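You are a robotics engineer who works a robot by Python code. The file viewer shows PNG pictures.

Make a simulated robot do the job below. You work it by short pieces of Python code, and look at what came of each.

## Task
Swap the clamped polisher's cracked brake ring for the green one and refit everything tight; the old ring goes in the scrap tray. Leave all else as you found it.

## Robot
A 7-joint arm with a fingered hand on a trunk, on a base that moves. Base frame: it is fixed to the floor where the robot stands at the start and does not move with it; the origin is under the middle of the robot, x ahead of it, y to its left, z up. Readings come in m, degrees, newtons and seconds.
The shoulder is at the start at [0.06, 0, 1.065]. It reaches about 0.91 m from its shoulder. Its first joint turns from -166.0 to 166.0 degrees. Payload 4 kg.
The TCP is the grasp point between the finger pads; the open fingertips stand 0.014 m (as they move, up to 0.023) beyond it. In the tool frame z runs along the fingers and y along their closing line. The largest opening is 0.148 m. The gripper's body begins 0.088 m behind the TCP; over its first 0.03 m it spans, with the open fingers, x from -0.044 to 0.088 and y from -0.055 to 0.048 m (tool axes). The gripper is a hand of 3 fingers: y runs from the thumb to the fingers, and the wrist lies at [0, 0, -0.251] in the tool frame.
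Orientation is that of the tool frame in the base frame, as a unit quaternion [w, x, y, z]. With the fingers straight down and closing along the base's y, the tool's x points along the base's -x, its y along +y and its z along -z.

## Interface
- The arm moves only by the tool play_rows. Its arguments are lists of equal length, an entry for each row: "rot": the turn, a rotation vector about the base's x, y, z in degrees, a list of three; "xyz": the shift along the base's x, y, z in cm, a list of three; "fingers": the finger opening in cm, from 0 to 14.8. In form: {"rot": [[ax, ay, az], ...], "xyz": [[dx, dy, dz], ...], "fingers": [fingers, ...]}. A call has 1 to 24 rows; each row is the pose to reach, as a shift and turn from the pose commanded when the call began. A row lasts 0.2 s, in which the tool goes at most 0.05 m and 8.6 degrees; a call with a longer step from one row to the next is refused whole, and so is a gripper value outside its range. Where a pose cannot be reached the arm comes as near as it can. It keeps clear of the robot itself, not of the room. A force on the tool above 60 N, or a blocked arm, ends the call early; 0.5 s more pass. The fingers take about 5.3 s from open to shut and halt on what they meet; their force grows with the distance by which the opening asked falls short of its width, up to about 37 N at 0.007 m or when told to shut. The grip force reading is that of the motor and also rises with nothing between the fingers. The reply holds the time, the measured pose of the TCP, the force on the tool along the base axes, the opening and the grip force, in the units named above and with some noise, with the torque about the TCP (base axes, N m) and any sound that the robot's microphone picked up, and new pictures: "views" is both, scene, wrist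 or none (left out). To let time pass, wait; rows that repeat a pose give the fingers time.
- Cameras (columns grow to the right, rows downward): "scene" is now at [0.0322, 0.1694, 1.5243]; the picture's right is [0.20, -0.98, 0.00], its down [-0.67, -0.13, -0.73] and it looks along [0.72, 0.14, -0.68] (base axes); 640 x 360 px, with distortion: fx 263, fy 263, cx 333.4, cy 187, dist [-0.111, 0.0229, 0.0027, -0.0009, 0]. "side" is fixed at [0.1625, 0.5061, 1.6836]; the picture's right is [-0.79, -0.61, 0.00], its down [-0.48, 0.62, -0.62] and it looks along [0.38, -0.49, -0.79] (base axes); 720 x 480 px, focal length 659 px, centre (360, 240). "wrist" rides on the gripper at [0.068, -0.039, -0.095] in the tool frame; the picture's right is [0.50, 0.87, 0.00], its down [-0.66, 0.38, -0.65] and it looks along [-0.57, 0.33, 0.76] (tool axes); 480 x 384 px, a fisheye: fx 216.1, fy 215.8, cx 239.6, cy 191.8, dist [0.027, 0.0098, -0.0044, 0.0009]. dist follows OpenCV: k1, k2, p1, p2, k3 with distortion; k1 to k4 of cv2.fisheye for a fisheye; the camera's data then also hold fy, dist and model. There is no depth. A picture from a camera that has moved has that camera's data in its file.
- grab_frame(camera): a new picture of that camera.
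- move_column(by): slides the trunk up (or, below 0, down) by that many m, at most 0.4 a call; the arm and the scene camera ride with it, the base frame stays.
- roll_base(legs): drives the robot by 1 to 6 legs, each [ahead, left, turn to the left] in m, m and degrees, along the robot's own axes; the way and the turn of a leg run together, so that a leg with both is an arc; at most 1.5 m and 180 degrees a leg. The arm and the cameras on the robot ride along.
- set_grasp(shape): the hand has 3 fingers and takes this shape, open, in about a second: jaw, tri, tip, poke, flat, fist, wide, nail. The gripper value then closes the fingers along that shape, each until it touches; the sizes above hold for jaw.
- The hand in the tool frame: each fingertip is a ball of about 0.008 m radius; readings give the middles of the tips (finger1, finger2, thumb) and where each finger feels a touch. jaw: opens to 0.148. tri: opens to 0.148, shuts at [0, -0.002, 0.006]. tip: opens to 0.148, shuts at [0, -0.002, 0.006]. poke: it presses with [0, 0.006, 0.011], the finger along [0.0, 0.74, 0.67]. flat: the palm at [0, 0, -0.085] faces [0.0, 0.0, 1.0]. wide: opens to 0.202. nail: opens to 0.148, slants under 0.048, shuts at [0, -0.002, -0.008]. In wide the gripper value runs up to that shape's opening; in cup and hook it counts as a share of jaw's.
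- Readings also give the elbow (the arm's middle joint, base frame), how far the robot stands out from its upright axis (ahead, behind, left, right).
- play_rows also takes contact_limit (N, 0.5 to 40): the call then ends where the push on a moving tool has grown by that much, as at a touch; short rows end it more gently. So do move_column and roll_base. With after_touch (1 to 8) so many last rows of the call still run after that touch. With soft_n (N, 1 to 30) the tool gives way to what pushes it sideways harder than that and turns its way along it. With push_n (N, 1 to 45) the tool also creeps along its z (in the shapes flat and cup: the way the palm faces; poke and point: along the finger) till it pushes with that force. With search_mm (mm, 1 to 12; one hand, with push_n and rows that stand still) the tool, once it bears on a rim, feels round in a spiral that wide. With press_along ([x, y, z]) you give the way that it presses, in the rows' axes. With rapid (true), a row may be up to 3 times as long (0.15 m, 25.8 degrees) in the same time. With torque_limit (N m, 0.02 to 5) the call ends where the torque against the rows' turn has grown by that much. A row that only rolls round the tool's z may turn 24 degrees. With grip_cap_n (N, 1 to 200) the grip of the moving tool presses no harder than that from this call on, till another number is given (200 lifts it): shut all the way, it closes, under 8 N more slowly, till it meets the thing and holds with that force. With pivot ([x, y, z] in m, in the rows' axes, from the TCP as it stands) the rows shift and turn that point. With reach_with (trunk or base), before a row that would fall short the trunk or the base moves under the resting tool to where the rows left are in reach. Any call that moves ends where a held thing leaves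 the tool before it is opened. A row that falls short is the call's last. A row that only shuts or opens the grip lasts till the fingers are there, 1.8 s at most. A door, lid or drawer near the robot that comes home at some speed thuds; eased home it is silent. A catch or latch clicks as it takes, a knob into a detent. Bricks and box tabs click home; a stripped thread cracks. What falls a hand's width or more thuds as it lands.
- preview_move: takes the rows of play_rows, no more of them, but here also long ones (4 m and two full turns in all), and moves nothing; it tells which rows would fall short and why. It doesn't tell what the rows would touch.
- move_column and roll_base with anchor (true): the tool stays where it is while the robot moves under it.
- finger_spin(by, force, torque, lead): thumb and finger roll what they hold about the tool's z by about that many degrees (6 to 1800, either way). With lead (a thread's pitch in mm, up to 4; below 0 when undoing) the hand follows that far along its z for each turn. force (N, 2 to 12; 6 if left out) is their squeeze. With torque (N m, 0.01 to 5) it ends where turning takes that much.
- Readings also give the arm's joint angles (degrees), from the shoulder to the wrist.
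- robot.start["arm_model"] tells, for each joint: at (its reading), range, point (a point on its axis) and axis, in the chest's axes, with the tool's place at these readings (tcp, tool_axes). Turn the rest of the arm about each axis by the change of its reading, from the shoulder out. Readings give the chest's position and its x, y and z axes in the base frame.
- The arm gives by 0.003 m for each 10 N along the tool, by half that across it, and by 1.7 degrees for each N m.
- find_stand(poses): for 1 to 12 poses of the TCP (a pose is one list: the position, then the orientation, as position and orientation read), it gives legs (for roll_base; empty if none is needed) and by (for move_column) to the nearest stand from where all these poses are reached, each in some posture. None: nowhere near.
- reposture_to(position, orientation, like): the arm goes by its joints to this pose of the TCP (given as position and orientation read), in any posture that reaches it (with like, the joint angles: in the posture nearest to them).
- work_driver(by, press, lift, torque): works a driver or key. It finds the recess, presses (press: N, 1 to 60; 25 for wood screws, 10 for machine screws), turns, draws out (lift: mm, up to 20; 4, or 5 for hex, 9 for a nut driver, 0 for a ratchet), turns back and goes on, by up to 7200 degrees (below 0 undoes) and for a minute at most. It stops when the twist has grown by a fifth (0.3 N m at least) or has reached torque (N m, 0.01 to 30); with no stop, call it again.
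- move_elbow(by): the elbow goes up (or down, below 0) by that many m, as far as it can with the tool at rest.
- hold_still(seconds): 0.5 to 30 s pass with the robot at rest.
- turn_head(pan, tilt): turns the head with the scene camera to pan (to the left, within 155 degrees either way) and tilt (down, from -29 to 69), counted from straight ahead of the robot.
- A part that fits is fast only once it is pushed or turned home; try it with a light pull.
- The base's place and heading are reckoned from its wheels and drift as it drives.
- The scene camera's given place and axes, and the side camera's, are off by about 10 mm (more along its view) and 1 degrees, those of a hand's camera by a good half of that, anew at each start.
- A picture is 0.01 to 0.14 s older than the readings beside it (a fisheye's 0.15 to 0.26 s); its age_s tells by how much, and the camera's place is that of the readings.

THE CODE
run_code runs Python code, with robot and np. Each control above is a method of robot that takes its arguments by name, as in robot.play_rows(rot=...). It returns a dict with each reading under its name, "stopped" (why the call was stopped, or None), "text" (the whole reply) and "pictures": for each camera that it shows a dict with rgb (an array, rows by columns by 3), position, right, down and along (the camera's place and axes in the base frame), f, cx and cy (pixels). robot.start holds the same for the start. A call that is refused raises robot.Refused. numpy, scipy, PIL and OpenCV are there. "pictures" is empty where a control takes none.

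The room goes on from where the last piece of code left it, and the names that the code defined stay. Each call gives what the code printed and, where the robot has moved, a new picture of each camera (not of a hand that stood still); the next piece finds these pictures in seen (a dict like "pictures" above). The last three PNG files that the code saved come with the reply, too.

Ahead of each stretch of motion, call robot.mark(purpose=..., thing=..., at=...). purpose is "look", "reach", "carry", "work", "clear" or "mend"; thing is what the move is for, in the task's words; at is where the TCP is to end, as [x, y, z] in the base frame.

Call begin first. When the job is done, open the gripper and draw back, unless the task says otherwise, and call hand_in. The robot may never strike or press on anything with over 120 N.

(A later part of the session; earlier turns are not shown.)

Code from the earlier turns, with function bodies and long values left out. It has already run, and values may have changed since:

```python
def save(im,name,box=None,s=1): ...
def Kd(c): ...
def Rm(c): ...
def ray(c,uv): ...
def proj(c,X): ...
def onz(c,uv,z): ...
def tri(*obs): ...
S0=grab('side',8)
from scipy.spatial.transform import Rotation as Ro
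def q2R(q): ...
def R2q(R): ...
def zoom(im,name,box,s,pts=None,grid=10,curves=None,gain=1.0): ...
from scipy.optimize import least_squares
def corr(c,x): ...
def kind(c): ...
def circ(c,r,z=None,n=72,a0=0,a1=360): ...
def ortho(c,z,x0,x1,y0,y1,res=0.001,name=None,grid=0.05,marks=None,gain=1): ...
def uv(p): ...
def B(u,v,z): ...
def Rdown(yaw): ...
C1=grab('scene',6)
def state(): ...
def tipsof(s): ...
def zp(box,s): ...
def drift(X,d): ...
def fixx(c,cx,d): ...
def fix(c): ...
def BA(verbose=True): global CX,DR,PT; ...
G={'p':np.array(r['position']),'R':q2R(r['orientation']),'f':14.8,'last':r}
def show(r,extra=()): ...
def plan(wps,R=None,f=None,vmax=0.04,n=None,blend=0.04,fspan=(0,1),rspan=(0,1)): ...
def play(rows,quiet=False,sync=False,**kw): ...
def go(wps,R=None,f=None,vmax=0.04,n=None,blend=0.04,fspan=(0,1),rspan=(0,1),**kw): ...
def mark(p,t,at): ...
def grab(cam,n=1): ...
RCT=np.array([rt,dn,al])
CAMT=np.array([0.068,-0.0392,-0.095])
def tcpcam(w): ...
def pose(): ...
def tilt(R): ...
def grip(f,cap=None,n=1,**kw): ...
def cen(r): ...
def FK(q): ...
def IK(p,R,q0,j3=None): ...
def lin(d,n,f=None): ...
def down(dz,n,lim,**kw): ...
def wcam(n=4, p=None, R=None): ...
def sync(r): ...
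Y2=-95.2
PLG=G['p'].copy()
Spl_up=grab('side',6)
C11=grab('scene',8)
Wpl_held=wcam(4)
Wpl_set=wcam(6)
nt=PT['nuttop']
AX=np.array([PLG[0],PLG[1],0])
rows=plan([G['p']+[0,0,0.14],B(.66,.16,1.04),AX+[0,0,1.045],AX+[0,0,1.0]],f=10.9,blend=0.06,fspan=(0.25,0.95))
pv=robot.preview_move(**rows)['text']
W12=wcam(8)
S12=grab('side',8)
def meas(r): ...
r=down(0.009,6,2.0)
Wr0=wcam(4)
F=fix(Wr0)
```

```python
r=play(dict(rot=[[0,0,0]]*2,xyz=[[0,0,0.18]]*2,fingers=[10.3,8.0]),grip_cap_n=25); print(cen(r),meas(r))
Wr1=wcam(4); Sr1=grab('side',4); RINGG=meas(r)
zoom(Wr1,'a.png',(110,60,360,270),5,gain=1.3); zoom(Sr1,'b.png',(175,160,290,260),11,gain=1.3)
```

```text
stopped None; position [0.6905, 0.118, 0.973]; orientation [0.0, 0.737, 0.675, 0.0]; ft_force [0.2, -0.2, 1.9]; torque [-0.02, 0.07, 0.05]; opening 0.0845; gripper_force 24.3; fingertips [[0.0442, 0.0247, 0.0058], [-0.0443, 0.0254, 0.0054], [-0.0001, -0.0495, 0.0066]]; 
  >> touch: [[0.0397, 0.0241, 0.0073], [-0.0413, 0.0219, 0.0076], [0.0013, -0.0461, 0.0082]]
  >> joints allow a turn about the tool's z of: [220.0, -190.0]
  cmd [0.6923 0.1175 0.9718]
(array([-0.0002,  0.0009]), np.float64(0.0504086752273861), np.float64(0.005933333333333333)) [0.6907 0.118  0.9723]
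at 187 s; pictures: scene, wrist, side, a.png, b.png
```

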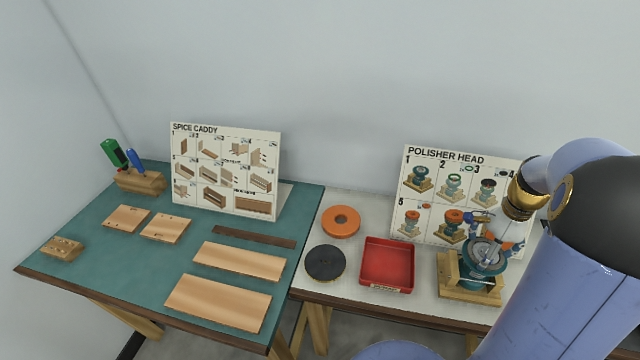

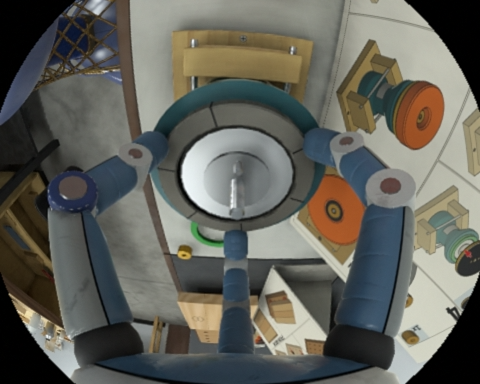

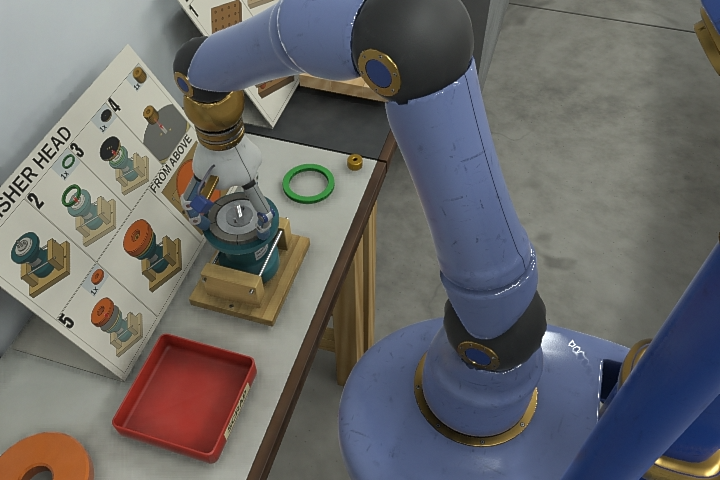

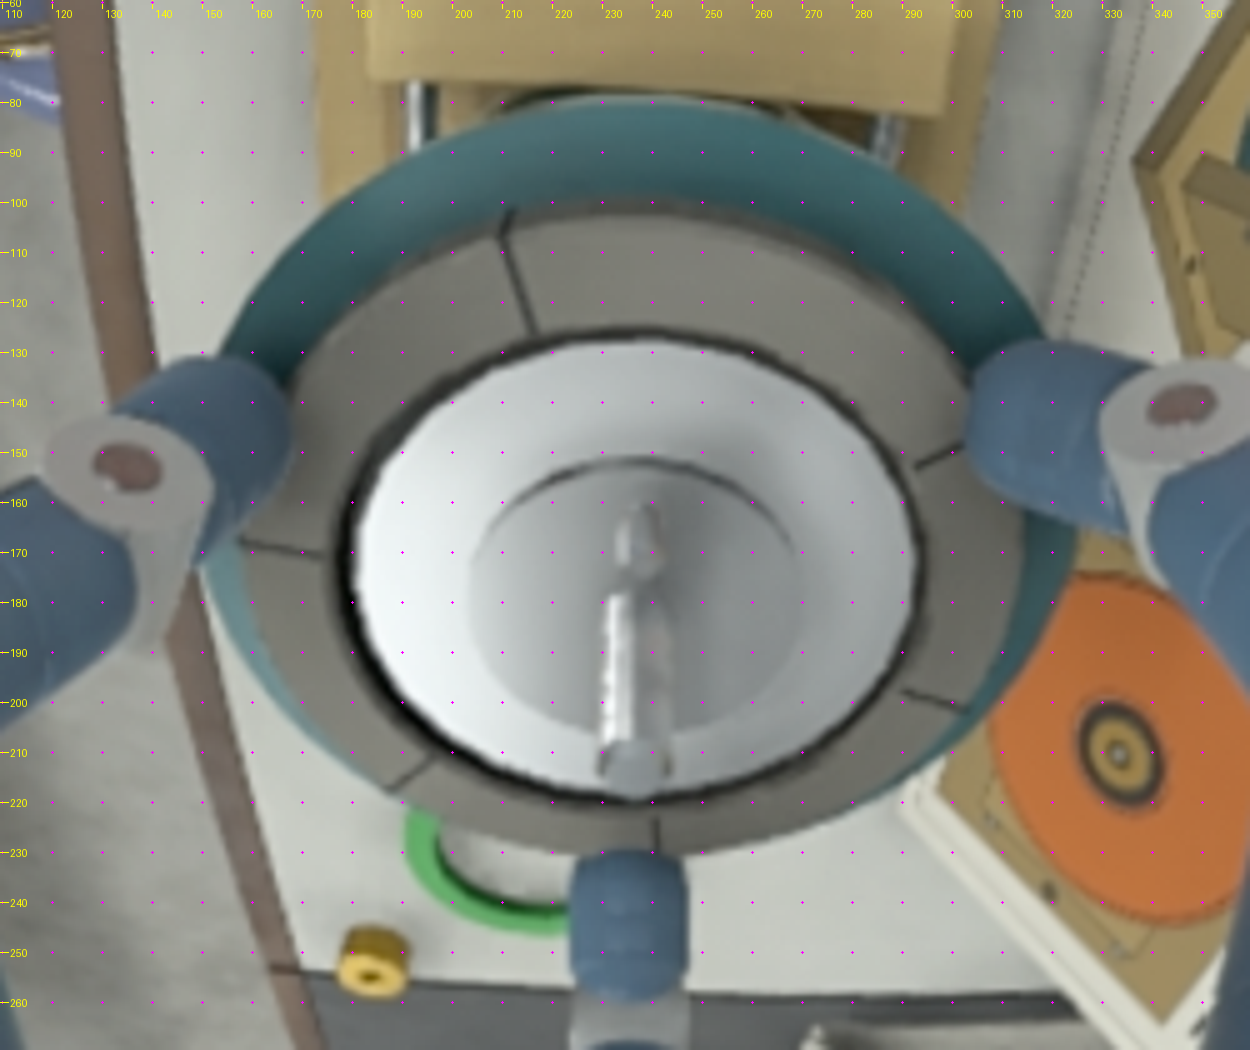

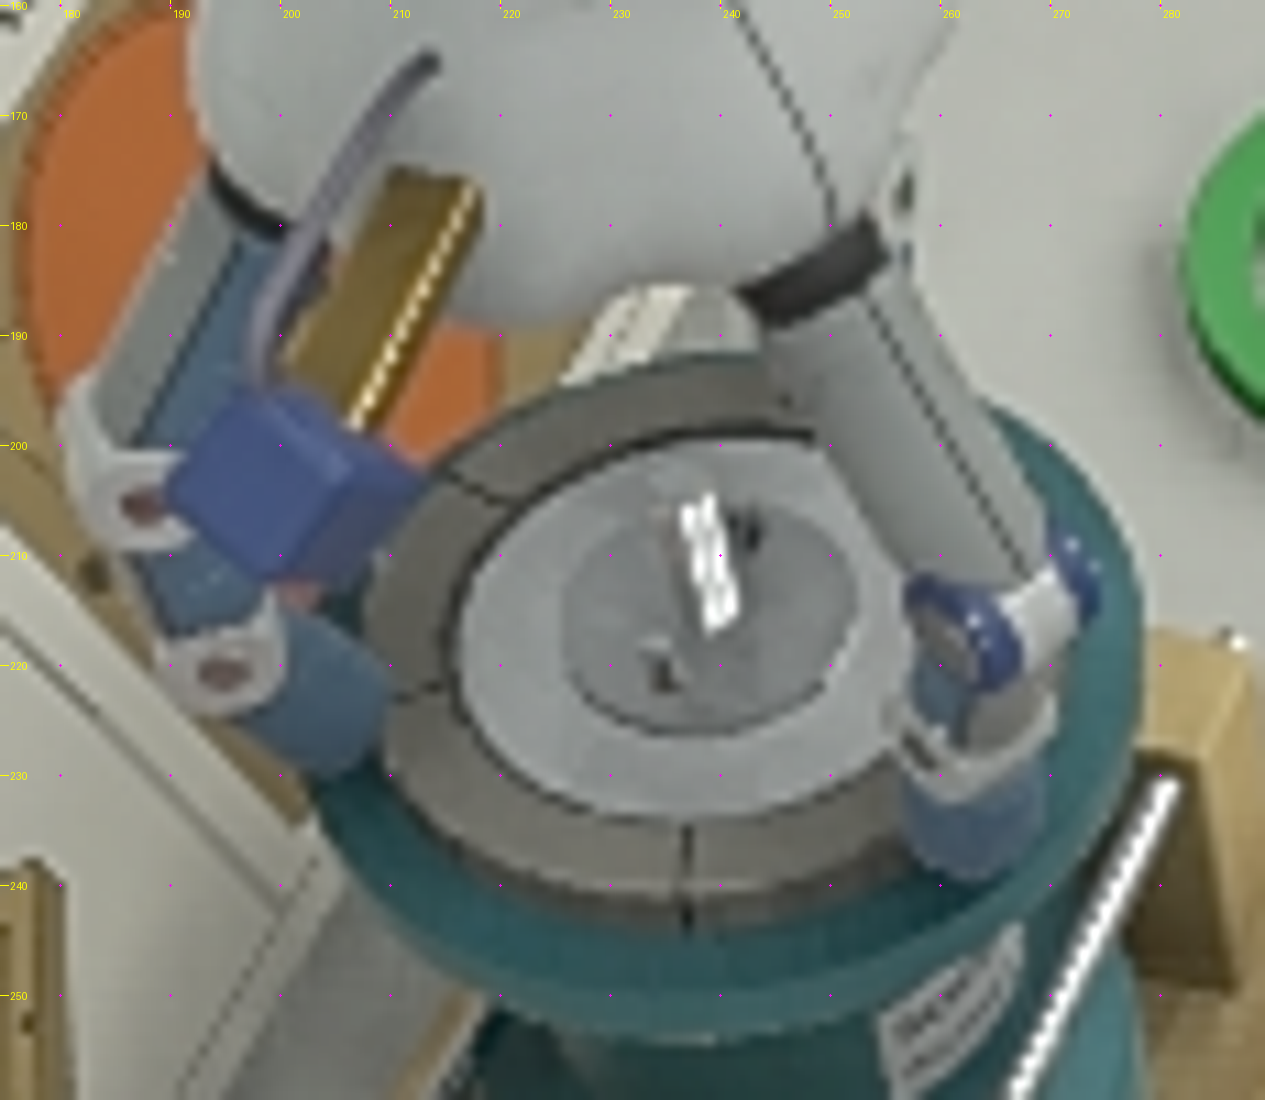

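```python
tgt=G['p']+[0,0,0.046]
mark('work','old brake ring',tgt)
r=go([tgt],vmax=0.006,contact_limit=15); print(cen(r),meas(r))
Wr2=wcam(4); Sr2=grab('side',4)
zoom(Wr2,'a.png',(110,60,360,270),5,gain=1.3); zoom(Sr2,'b.png',(165,140,290,260),10,gain=1.3)
for p_ in [(161.5,334.5),(255,357),(215,460),(112.5,424)]: print(uv(onz(fix(S0),p_,0.853)[0]))
for a_,b_ in (((163.5,334),(413.5,244)),((113,423),(366,236)),((253.5,358),(413,289)),((214,456),(359,280))): X,e=tri((fix(S0),a_),(fix(C1),b_)); print(uv(X),e)
```

```text
stopped stopped in row 6: the held thing left the tool; the commanded pose is now the measured one; position [0.6903, 0.1166, 0.9971]; orientation [0.0, 0.738, 0.675, 0.0]; ft_force [-0.1, -0.8, 0.8]; torque [-0.01, 0.01, 0.0]; opening 0.0796; gripper_force 0.0; fingertips [[0.041, 0.0232, 0.0055], [-0.0404, 0.0241, 0.0055], [-0.0003, -0.0482, 0.0064]]; 
  >> joints allow a turn about the tool's z of: [220.0, -180.0]
  >> stopped in row 6: the held thing left the tool; the commanded pose is now the measured one
  cmd [0.6903 0.1166 0.9971]
(array([ 0.    , -0.0007]), np.float64(0.047454723956356054), np.float64(0.0058)) [0.6905 0.1165 0.9966]
[0.7587 0.0362 0.853 ]
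[0.6133 0.0291 0.853 ]
[0.6033 0.1817 0.853 ]
[0.755  0.1787 0.853 ]
[0.7548 0.0359 0.8576] [array([-0.3, -0.6]), array([-0.2,  0.2])]
[0.7513 0.1793 0.8611] [array([-0.1, -0.2]), array([-0.1,  0.1])]
[0.6138 0.032  0.8538] [array([0.3, 0.4]), array([ 0.2, -0.2])]
[0.6071 0.1772 0.855 ] [array([-0.5, -0.7]), array([-0.2,  0.3])]
at 188 s; pictures: scene, wrist, side, a.png, b.png
```

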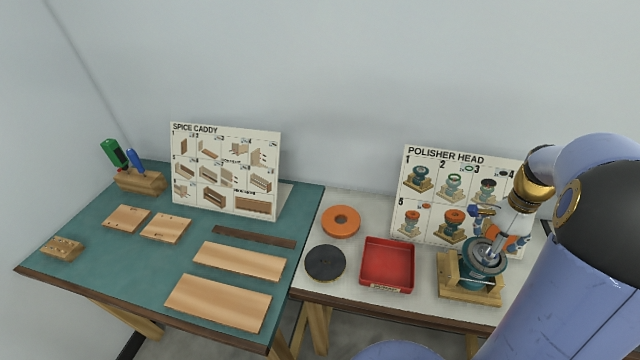

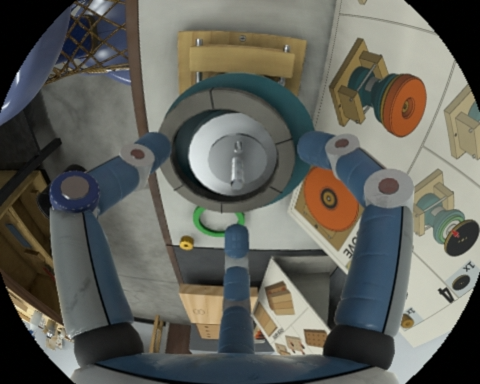

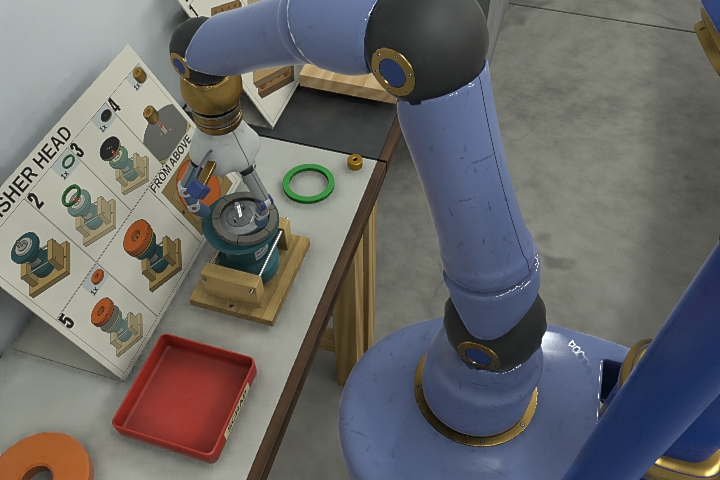

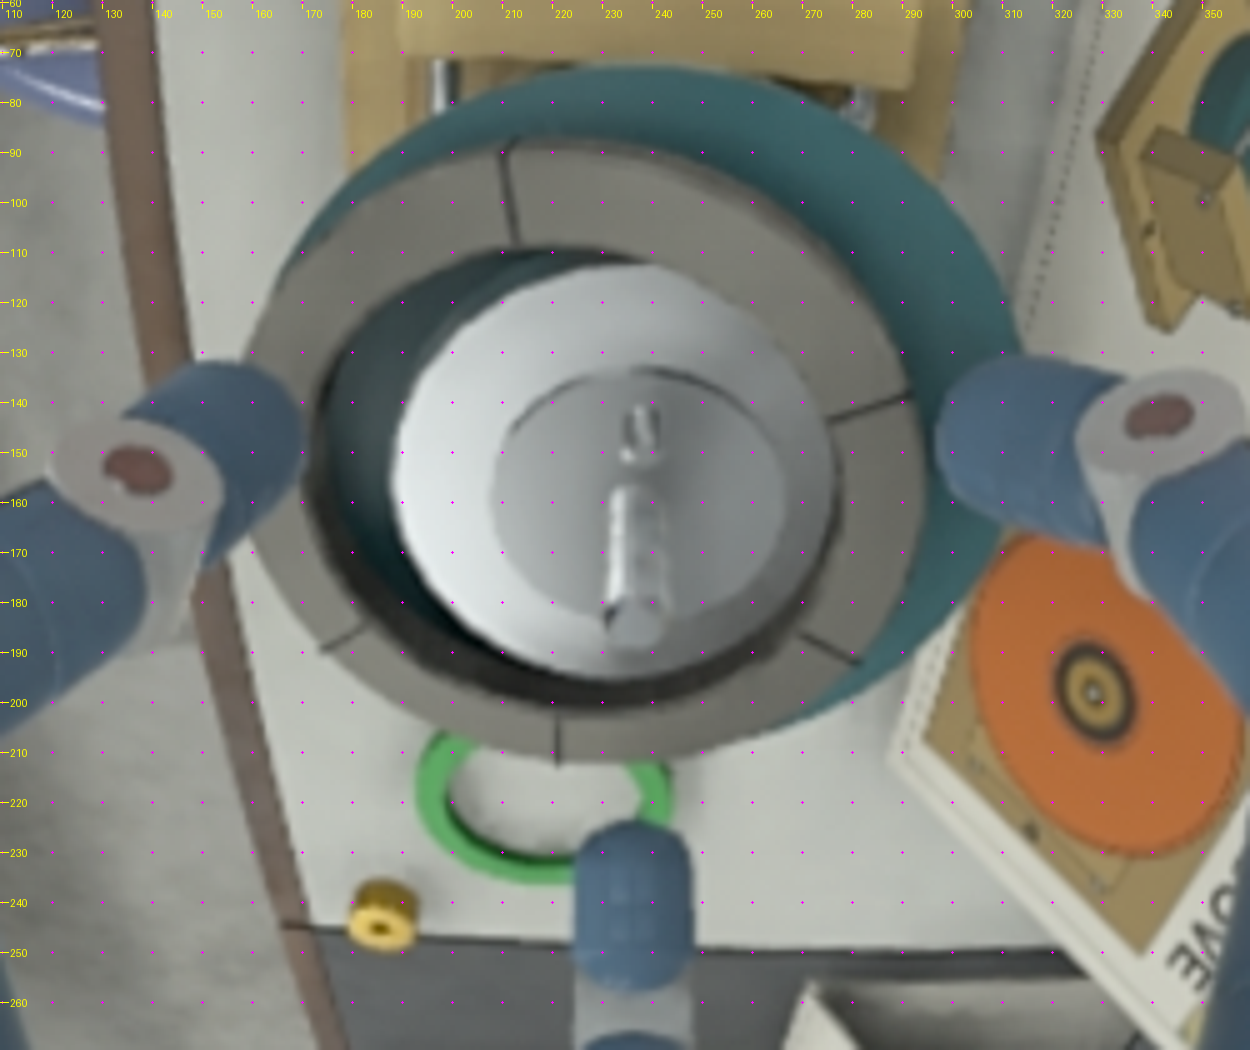

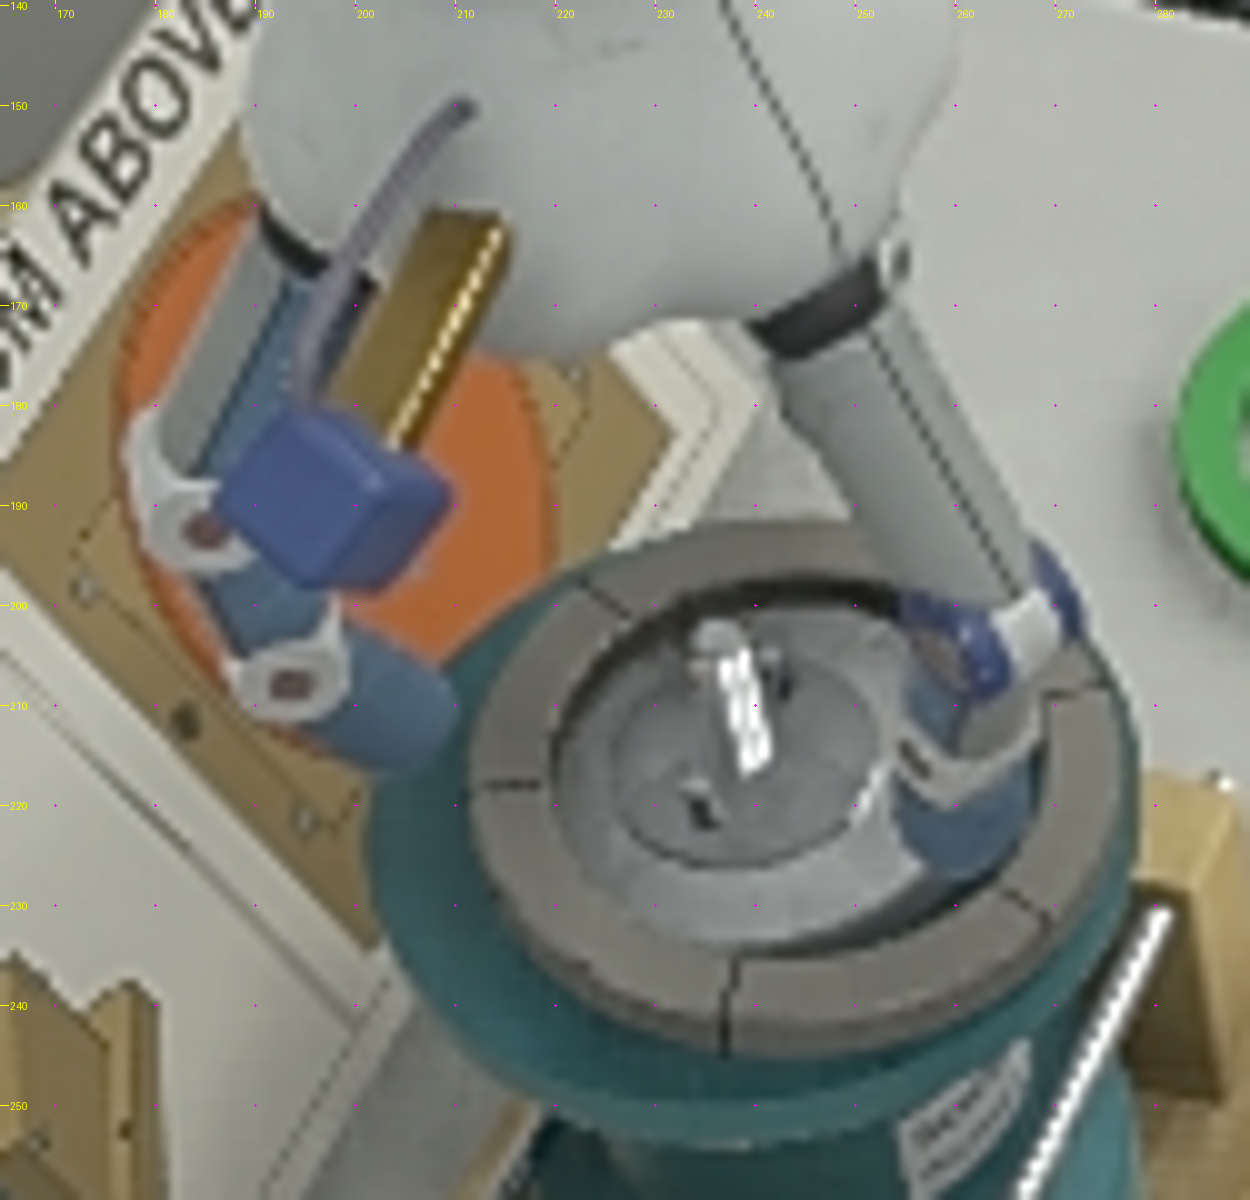

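```python
def setpose(w,p,R=None):
    w=dict(w); R=G['R'] if R is None else R
    w['position']=p+R@CAMT; w['right'],w['down'],w['along']=RCT@R.T; return w
m=meas(r); Wr2m=setpose(Wr2,m)
zoom(Sr1,'a.png',(178,190,222,236),24,gain=1.3,grid=5,pts=proj(fix(Sr1),RINGG+np.array([[0.0442, 0.0247, 0.0058],[0.0397, 0.0241, 0.0073]])@G['R'].T))
fw=zp((110,60),5); fs=zp((165,140),10)
wo=[fw(*p) for p in [(560,147),(700,163),(830,250),(912,395),(924,500),(862,663),(720,750),(560,757),(420,712),(320,650),(268,560),(270,300),(340,205),(440,157)]]
wi=[fw(*p) for p in [(515,243),(680,275),(790,350),(828,420),(842,510),(798,636),(690,705),(558,714),(450,680),(367,623),(310,510),(325,370),(400,277)]]
so=[fs(*p) for p in [(470,750),(490,680),(580,578),(700,528),(800,520),(1108,685),(1122,770),(1050,920),(900,1008),(725,1025),(570,950),(482,830)]]
si=[fs(*p) for p in [(545,785),(560,700),(630,618),(770,575),(870,585),(1045,698),(1003,888),(880,948),(735,957),(610,900)]]
def ringres(x,views):
    c=x[:3]; n=np.array([x[3],x[4],1]); n/=np.linalg.norm(n); out=[]
    for F,uvs,k,off in views:
        d=ray(F,uvs); t=((c+off-F['position'])@n)/(d@n); X=F['position']+d*t[:,None]
        out.append((np.linalg.norm(X-c-off,axis=1)-x[5+k])*1000)
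    return np.concatenate(out)
SOFF=np.array([PT['nuttop'][0]-AX[0],PT['nuttop'][1]-AX[1],0]); print(SOFF)
Z3=np.zeros(3)
s=least_squares(ringres,[.68,.115,.972,0,0,.0465,.035],args=([(fix(Wr2m),wo,0,Z3),(fix(Wr2m),wi,1,Z3),(fix(Sr2),so,0,SOFF),(fix(Sr2),si,1,SOFF)],)); print(s.x,np.abs(s.fun).mean())
s=least_squares(lambda x:ringres(np.r_[x,.0465,.035],[(fix(Wr2m),wo,0,Z3),(fix(Wr2m),wi,1,Z3)]),[.68,.115,.972,0,0]); print(s.x,np.abs(s.fun).mean())
# ball centres in tool frame from the wrist picture (on the finger's radial plane)
F=fix(setpose(Wr1,Z3,np.eye(3)))
for p_,a_ in (((318.5,143.5),30),((152,146.5),-90),((367.3,121.8),30),((102.5,124.3),-90)):
    n=np.array([-np.sin(np.radians(a_)),np.cos(np.radians(a_)),0]); d=ray(F,p_)[0]; X=F['position']-d*(F['position']@n)/(d@n); print(np.hypot(*X[:2]),X[2],16/216*np.linalg.norm(X-F['position']))
```

```text
[-0.0018  0.0013  0.    ]
[ 0.6819  0.116   0.9704 -0.1132 -0.0291  0.0467  0.0362] 0.6436768632226725
[ 0.6818  0.1171  0.9729 -0.1195 -0.0346] 0.7623149338767912
0.05280136934792768 0.00676928578651341 0.008942589533772348
0.05109131156119153 0.006312851814374756 0.009025068464252705
0.08326720417468153 0.006730613583005252 0.009435810938490502
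0.08267255710391688 0.007002181110676173 0.009623200107064613
at 188 s; pictures: a.png
```

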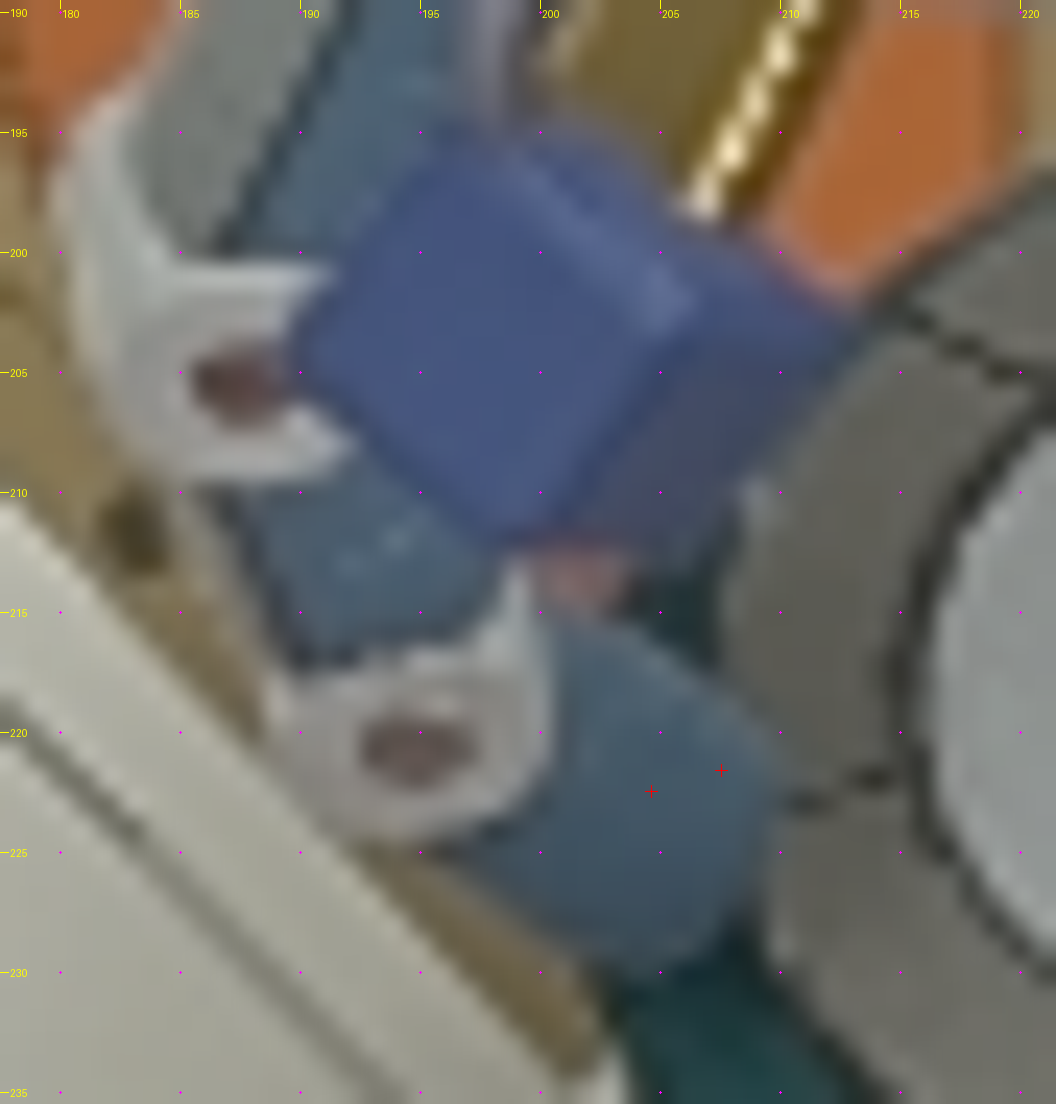

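```python
G['p']=meas(r); G['f']=8.0
n=np.array([-0.105,-0.03,1]); n/=np.linalg.norm(n)
Rt=Ro.from_rotvec(np.cross([0,0,1],n)).as_matrix()@Rdown(Y2)
c=np.array([0.6818,0.1166,0.971]); tgt=c+n*0.002
mark('mend','old brake ring',tgt)
rows=plan([c+n*0.024],Rt,f=10.7,n=5)
d=(tgt-G['p'])*100; a=np.array(rows['xyz'][-1])
for t in (.2,.55,.85,1):
    rows['xyz'].append((a+(d-a)*t).tolist()); rows['rot'].append(rows['rot'][-1]); rows['fingers'].append(10.7)
r=play(rows,contact_limit=4); print(cen(r),meas(r))
Wr3=wcam(4,meas(r)); F=fix(Wr3)
ct=G['p']+circ([0,0,0.002],.0465)@G['R'].T
zoom(Wr3,'a.png',(110,60,360,270),5,gain=1.3,curves=[proj(fix(wcam(1)),ct)]); zoom(grab('side',4),'b.png',(175,150,300,260),10,gain=1.3)
```

```text
stopped None; position [0.6824, 0.1168, 0.9727]; orientation [0.023, 0.737, 0.674, 0.048]; ft_force [0.5, 0.0, 0.3]; torque [-0.03, -0.04, -0.01]; opening 0.1055; gripper_force 0.1; fingertips [[0.0532, 0.0296, 0.0064], [-0.0538, 0.0301, 0.0067], [-0.0005, -0.0611, 0.0055]]; 
  >> joints allow a turn about the tool's z of: [180.0, -180.0]
  cmd [0.6816 0.1165 0.973 ]
(array([-0.0004,  0.0001]), np.float64(0.06121075383165961), np.float64(0.0062)) [0.6823 0.117  0.9733]
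at 191 s; pictures: scene, wrist, side, a.png, b.png
```

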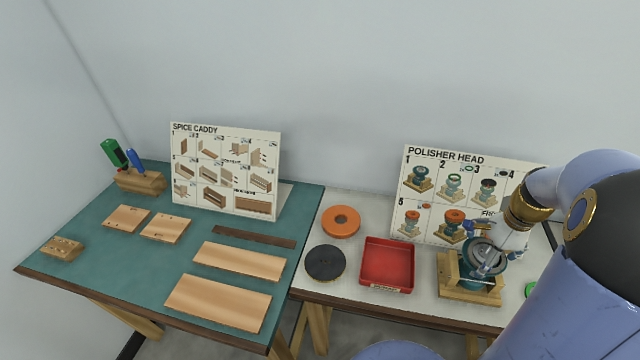

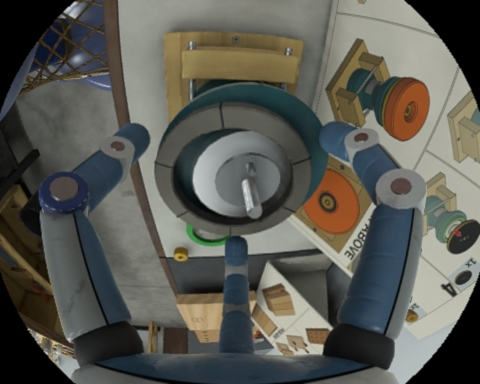

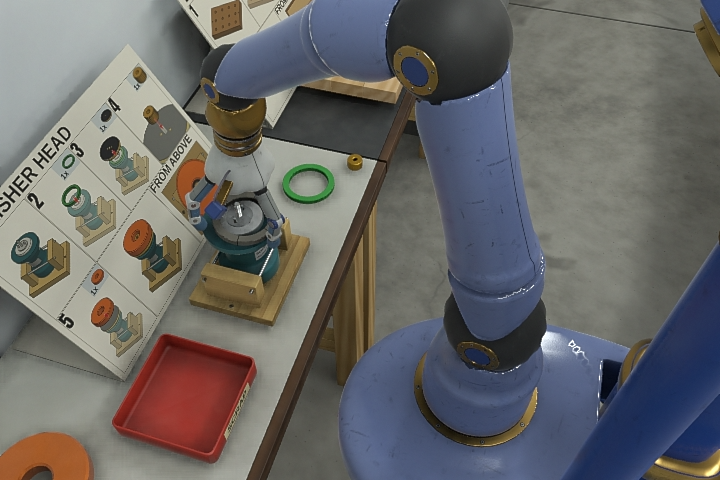

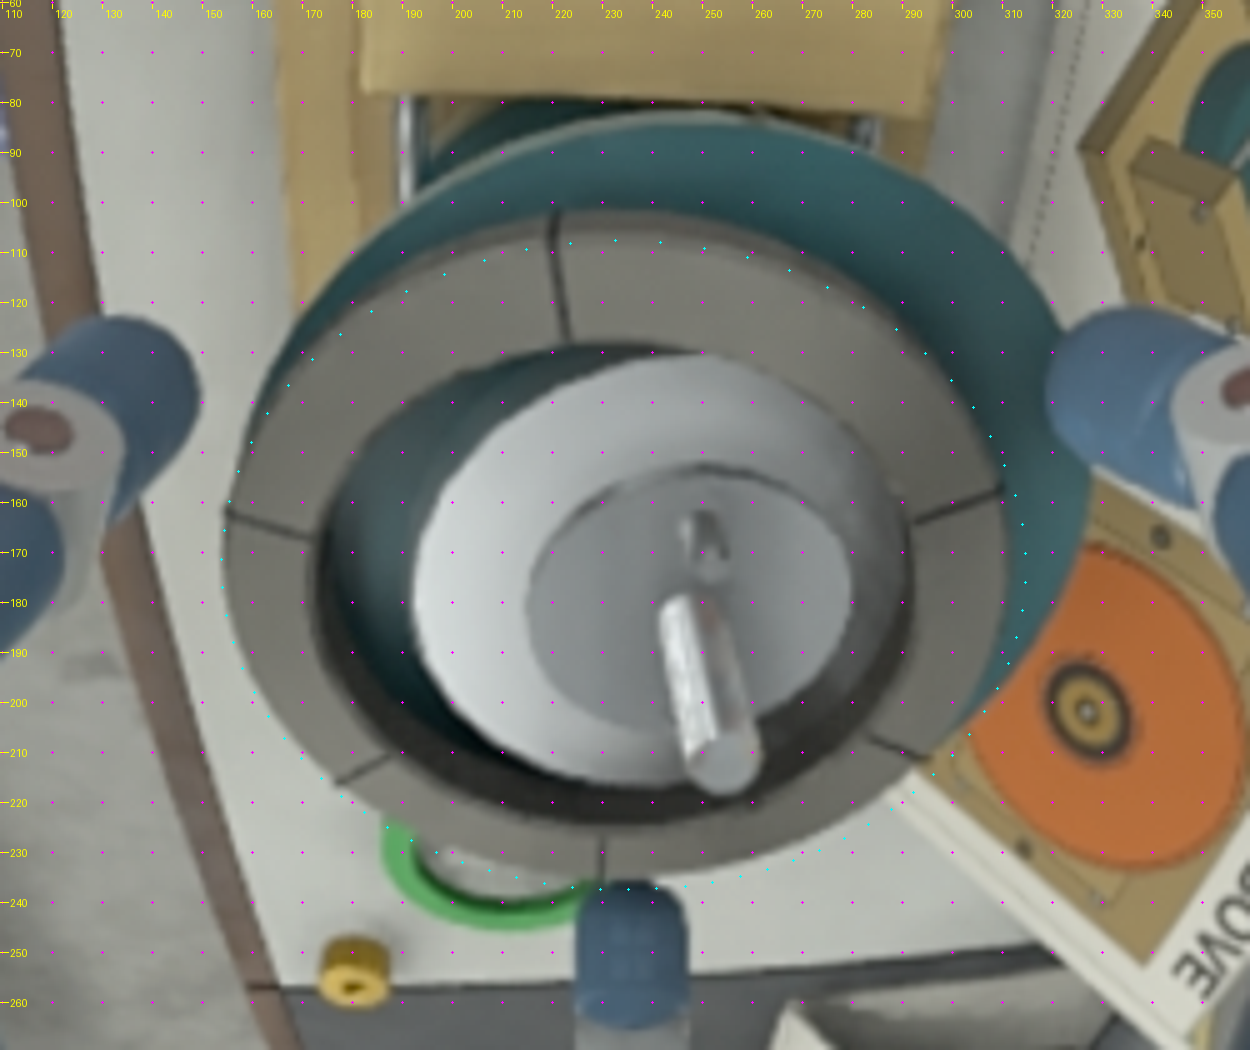

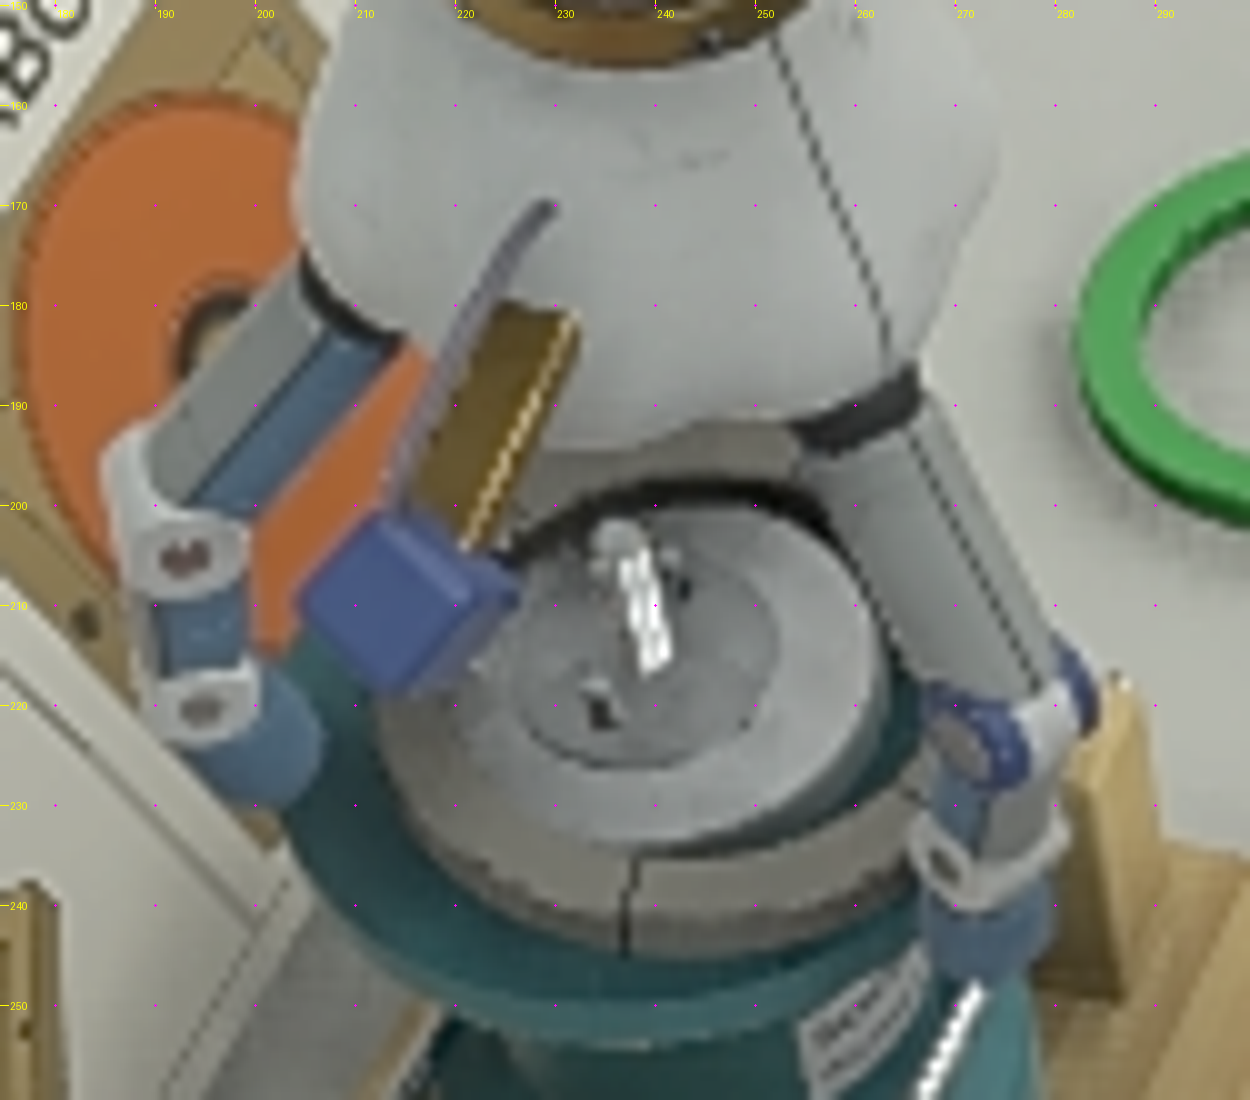

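```python
fw=zp((110,60),5)
k0=[(487,240),(521,348),(990,436),(914,477),(972,719),(903,701),(665,873),(658,831),(388,808),(433,774),(229,563),(315,577)]
k1=[(504,228),(536,334),None,(917,468),(968,711),(903,689),None,(656,818),(386,791),(433,758),(238,540),(323,556)]
k3=[(552,231),(567,343),(1004,487),(915,524),(927,762),(866,735),(602,880),(603,837),(337,781),(393,754),(226,513),(310,538)]
def toolcam(w): return fix(setpose(w,Z3,np.eye(3)))
FT=toolcam(Wr0)
def ontool(uvs,z):
    d=ray(FT,uvs); return FT['position']+d*((z-FT['position'][2])/d[:,2])[:,None]
M=ontool([fw(*p) for p in k0],0.004); 
def fitc(P):
    A=np.c_[2*P[:,:2],np.ones(len(P))]; s=np.linalg.lstsq(A,(P[:,:2]**2).sum(1),rcond=None)[0]; return s[:2],np.sqrt(s[2]+s[0]**2+s[1]**2)
c0,r0=fitc(M[::2]); print(c0,r0,fitc(M[1::2]),np.linalg.norm(M[:,:2]-c0,axis=1)); M=M-np.r_[c0,0.004]
for k in (k0,k1,k3):
    idx=[i for i,p in enumerate(k) if p]; u_=np.array([fw(*k[i]) for i in idx])
    s=least_squares(lambda x:(proj(FT,M[idx]@Ro.from_rotvec(x[3:]).as_matrix().T+x[:3])-u_).ravel(),[0,0,.004,0,0,0])
    nn=Ro.from_rotvec(s.x[3:]).as_matrix()[:,2]
    print(s.x[:3],np.degrees(s.x[3:]),np.abs(s.fun).mean(),'top z at fingers',[round(s.x[2]-(nn[0]*np.cos(a)+nn[1]*np.sin(a))*.0465,4) for a in np.radians([30,150,-90])])
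```

```text
[ 0.001  -0.0002] 0.04640509784190333 (array([0.0007, 0.0004]), np.float64(0.03625970575765662)) [0.0469 0.0354 0.0457 0.0364 0.0469 0.0367 0.0464 0.037  0.0462 0.0362
 0.0463 0.036 ]
[ 0.001  -0.0002  0.004 ] [0. 0. 0.] 1.4210854715202004e-14 top z at fingers [np.float64(0.004), np.float64(0.004), np.float64(0.004)]
[ 0.0016 -0.      0.0063] [-0.0709 -0.0997  1.2298] 0.19324175543302716 top z at fingers [np.float64(0.0063), np.float64(0.0062), np.float64(0.0064)]
[-0.0003 -0.001   0.0043] [-0.3441 -0.5153  9.334 ] 0.3782557172438885 top z at fingers [np.float64(0.0045), np.float64(0.0038), np.float64(0.0045)]
at 191 s; pictures: none, as the robot has not moved
```

```python
d=G['R']@np.array([-0.0012,-0.0007,0.0027])*100
r=play(dict(rot=[[0,0,0]]*2,xyz=[d.tolist()]*2,fingers=[10.7,7.5]),grip_cap_n=12); print(cen(r),meas(r))
Wr4=wcam(4); zoom(Wr4,'a.png',(110,60,360,270),5,gain=1.3)
```

```text
stopped None; position [0.6828, 0.1157, 0.9703]; orientation [0.024, 0.737, 0.674, 0.049]; ft_force [0.3, -0.1, 0.0]; torque [-0.01, -0.01, 0.02]; opening 0.0864; gripper_force 12.2; fingertips [[0.0433, 0.0236, 0.0058], [-0.0434, 0.0239, 0.006], [0.0006, -0.0534, 0.0066]]; 
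  >> touch: [[0.0379, 0.0214, 0.0061], [-0.0399, 0.0213, 0.0054], [-0.0001, -0.0472, 0.0054]]
  >> joints allow a turn about the tool's z of: [180.0, -180.0]
  cmd [0.6811 0.1155 0.9702]
(array([-0.0001, -0.0026]), np.float64(0.0507560705573382), np.float64(0.0061333333333333335)) [0.6819 0.1162 0.9706]
at 192 s; pictures: scene, wrist, side, a.png
```

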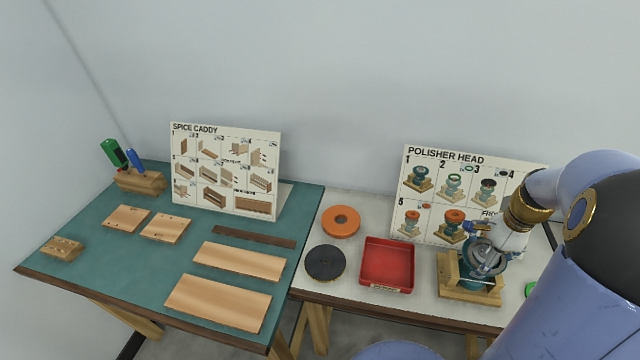

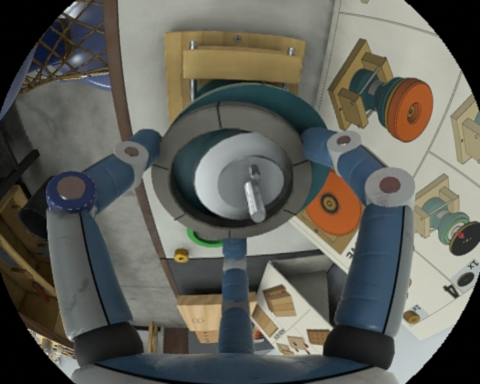

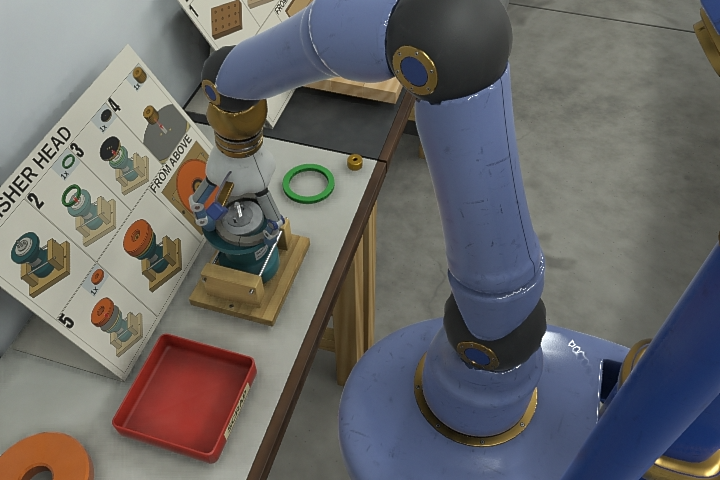

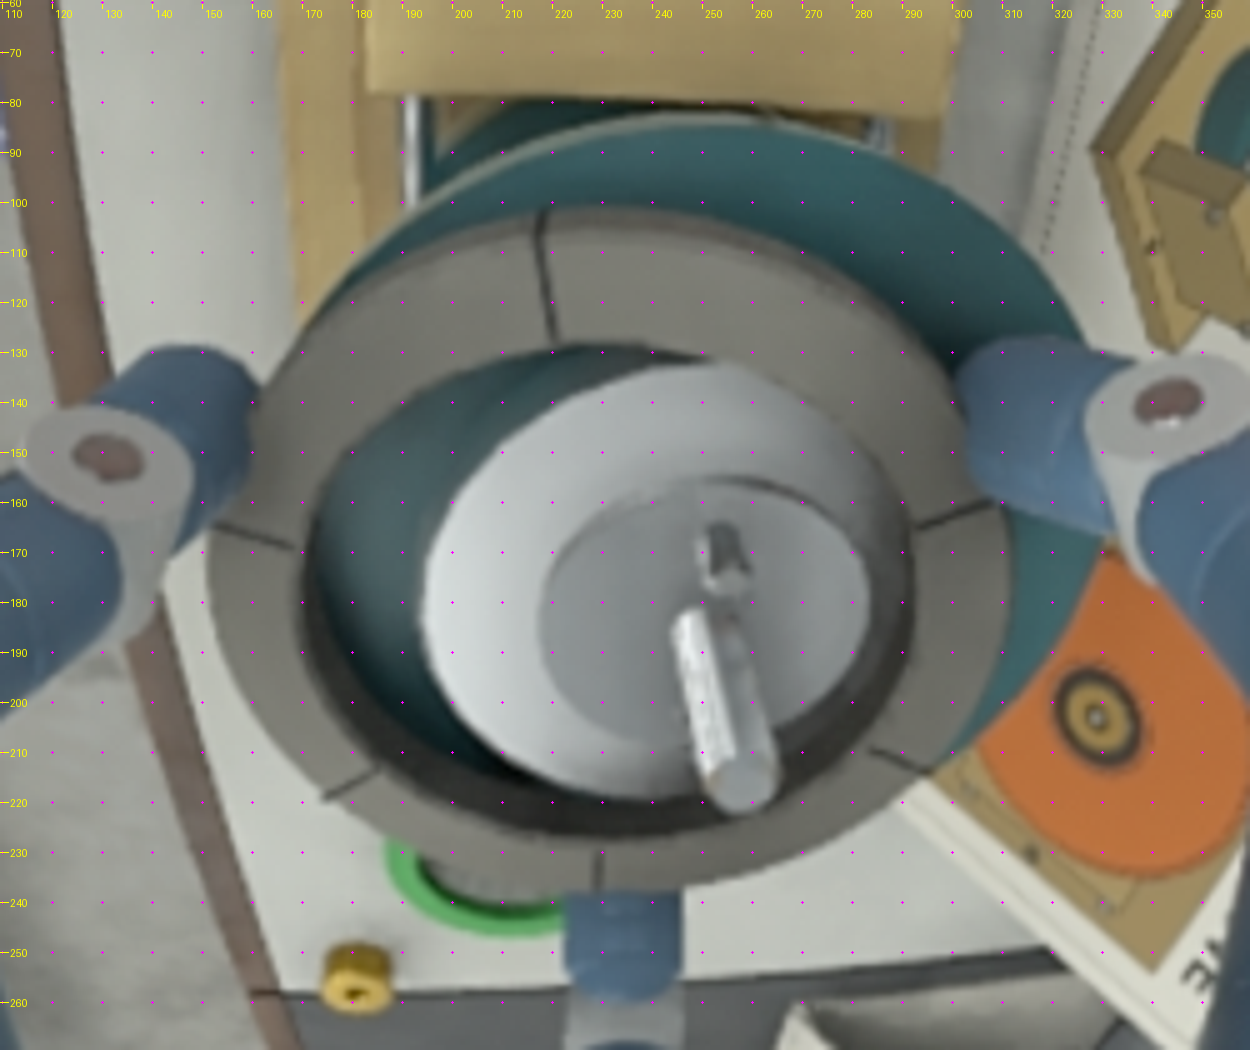

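```python
for p_ in ((131,151),(72,191),(117.5,145.5),(65,189)):
    d=ray(FT,p_)[0]; X=FT['position']+d*(0.0095-FT['position'][0])/d[0]; print('knuckle r,z',-X[1],X[2])
TRAY=B(.682,.106,0.824)
mark('carry','old brake ring',TRAY+[0,0,0.022])
r=go([G['p']+[0.003,0,0.048]],Rdown(Y2),vmax=0.012); print(cen(r),meas(r))
Wr5=wcam(4); zoom(Wr5,'a.png',(110,60,360,270),5,gain=1.3)
sq=lambda h,z:np.array([B(.682+h*a,.106+h*b,z) for t in np.linspace(-1,1,20) for a,b in((t,1),(t,-1),(1,t),(-1,t))])
zoom(S0,'b.png',(105,325,265,470),7,curves=[proj(fix(S0),sq(.072,.856)),proj(fix(S0),sq(.072,.824))])
```

```text
knuckle r,z 0.05603688908938851 -0.017075238011364416
knuckle r,z 0.0653502129775709 -0.049255301705866374
knuckle r,z 0.06265326360100484 -0.017301708363599386
knuckle r,z 0.06790777583800864 -0.04973531970090848
stopped None; position [0.6837, 0.1158, 1.0187]; orientation [0.001, 0.738, 0.675, 0.001]; ft_force [1.0, 0.3, -0.3]; torque [-0.01, 0.02, 0.02]; opening 0.0863; gripper_force 12.1; fingertips [[0.0433, 0.0236, 0.0058], [-0.0434, 0.0239, 0.006], [0.0006, -0.0534, 0.0066]]; 
  >> touch: [[0.0381, 0.0212, 0.0058], [-0.0397, 0.0208, 0.0067], [0.0009, -0.0468, 0.0065]]
  >> joints allow a turn about the tool's z of: [170.0, -180.0]
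  cmd [0.6841 0.1155 1.0182]
(array([-0.0001, -0.0026]), np.float64(0.0507560705573382), np.float64(0.0061333333333333335)) [0.684  0.1166 1.0188]
at 194 s; pictures: scene, wrist, side, a.png, b.png
```

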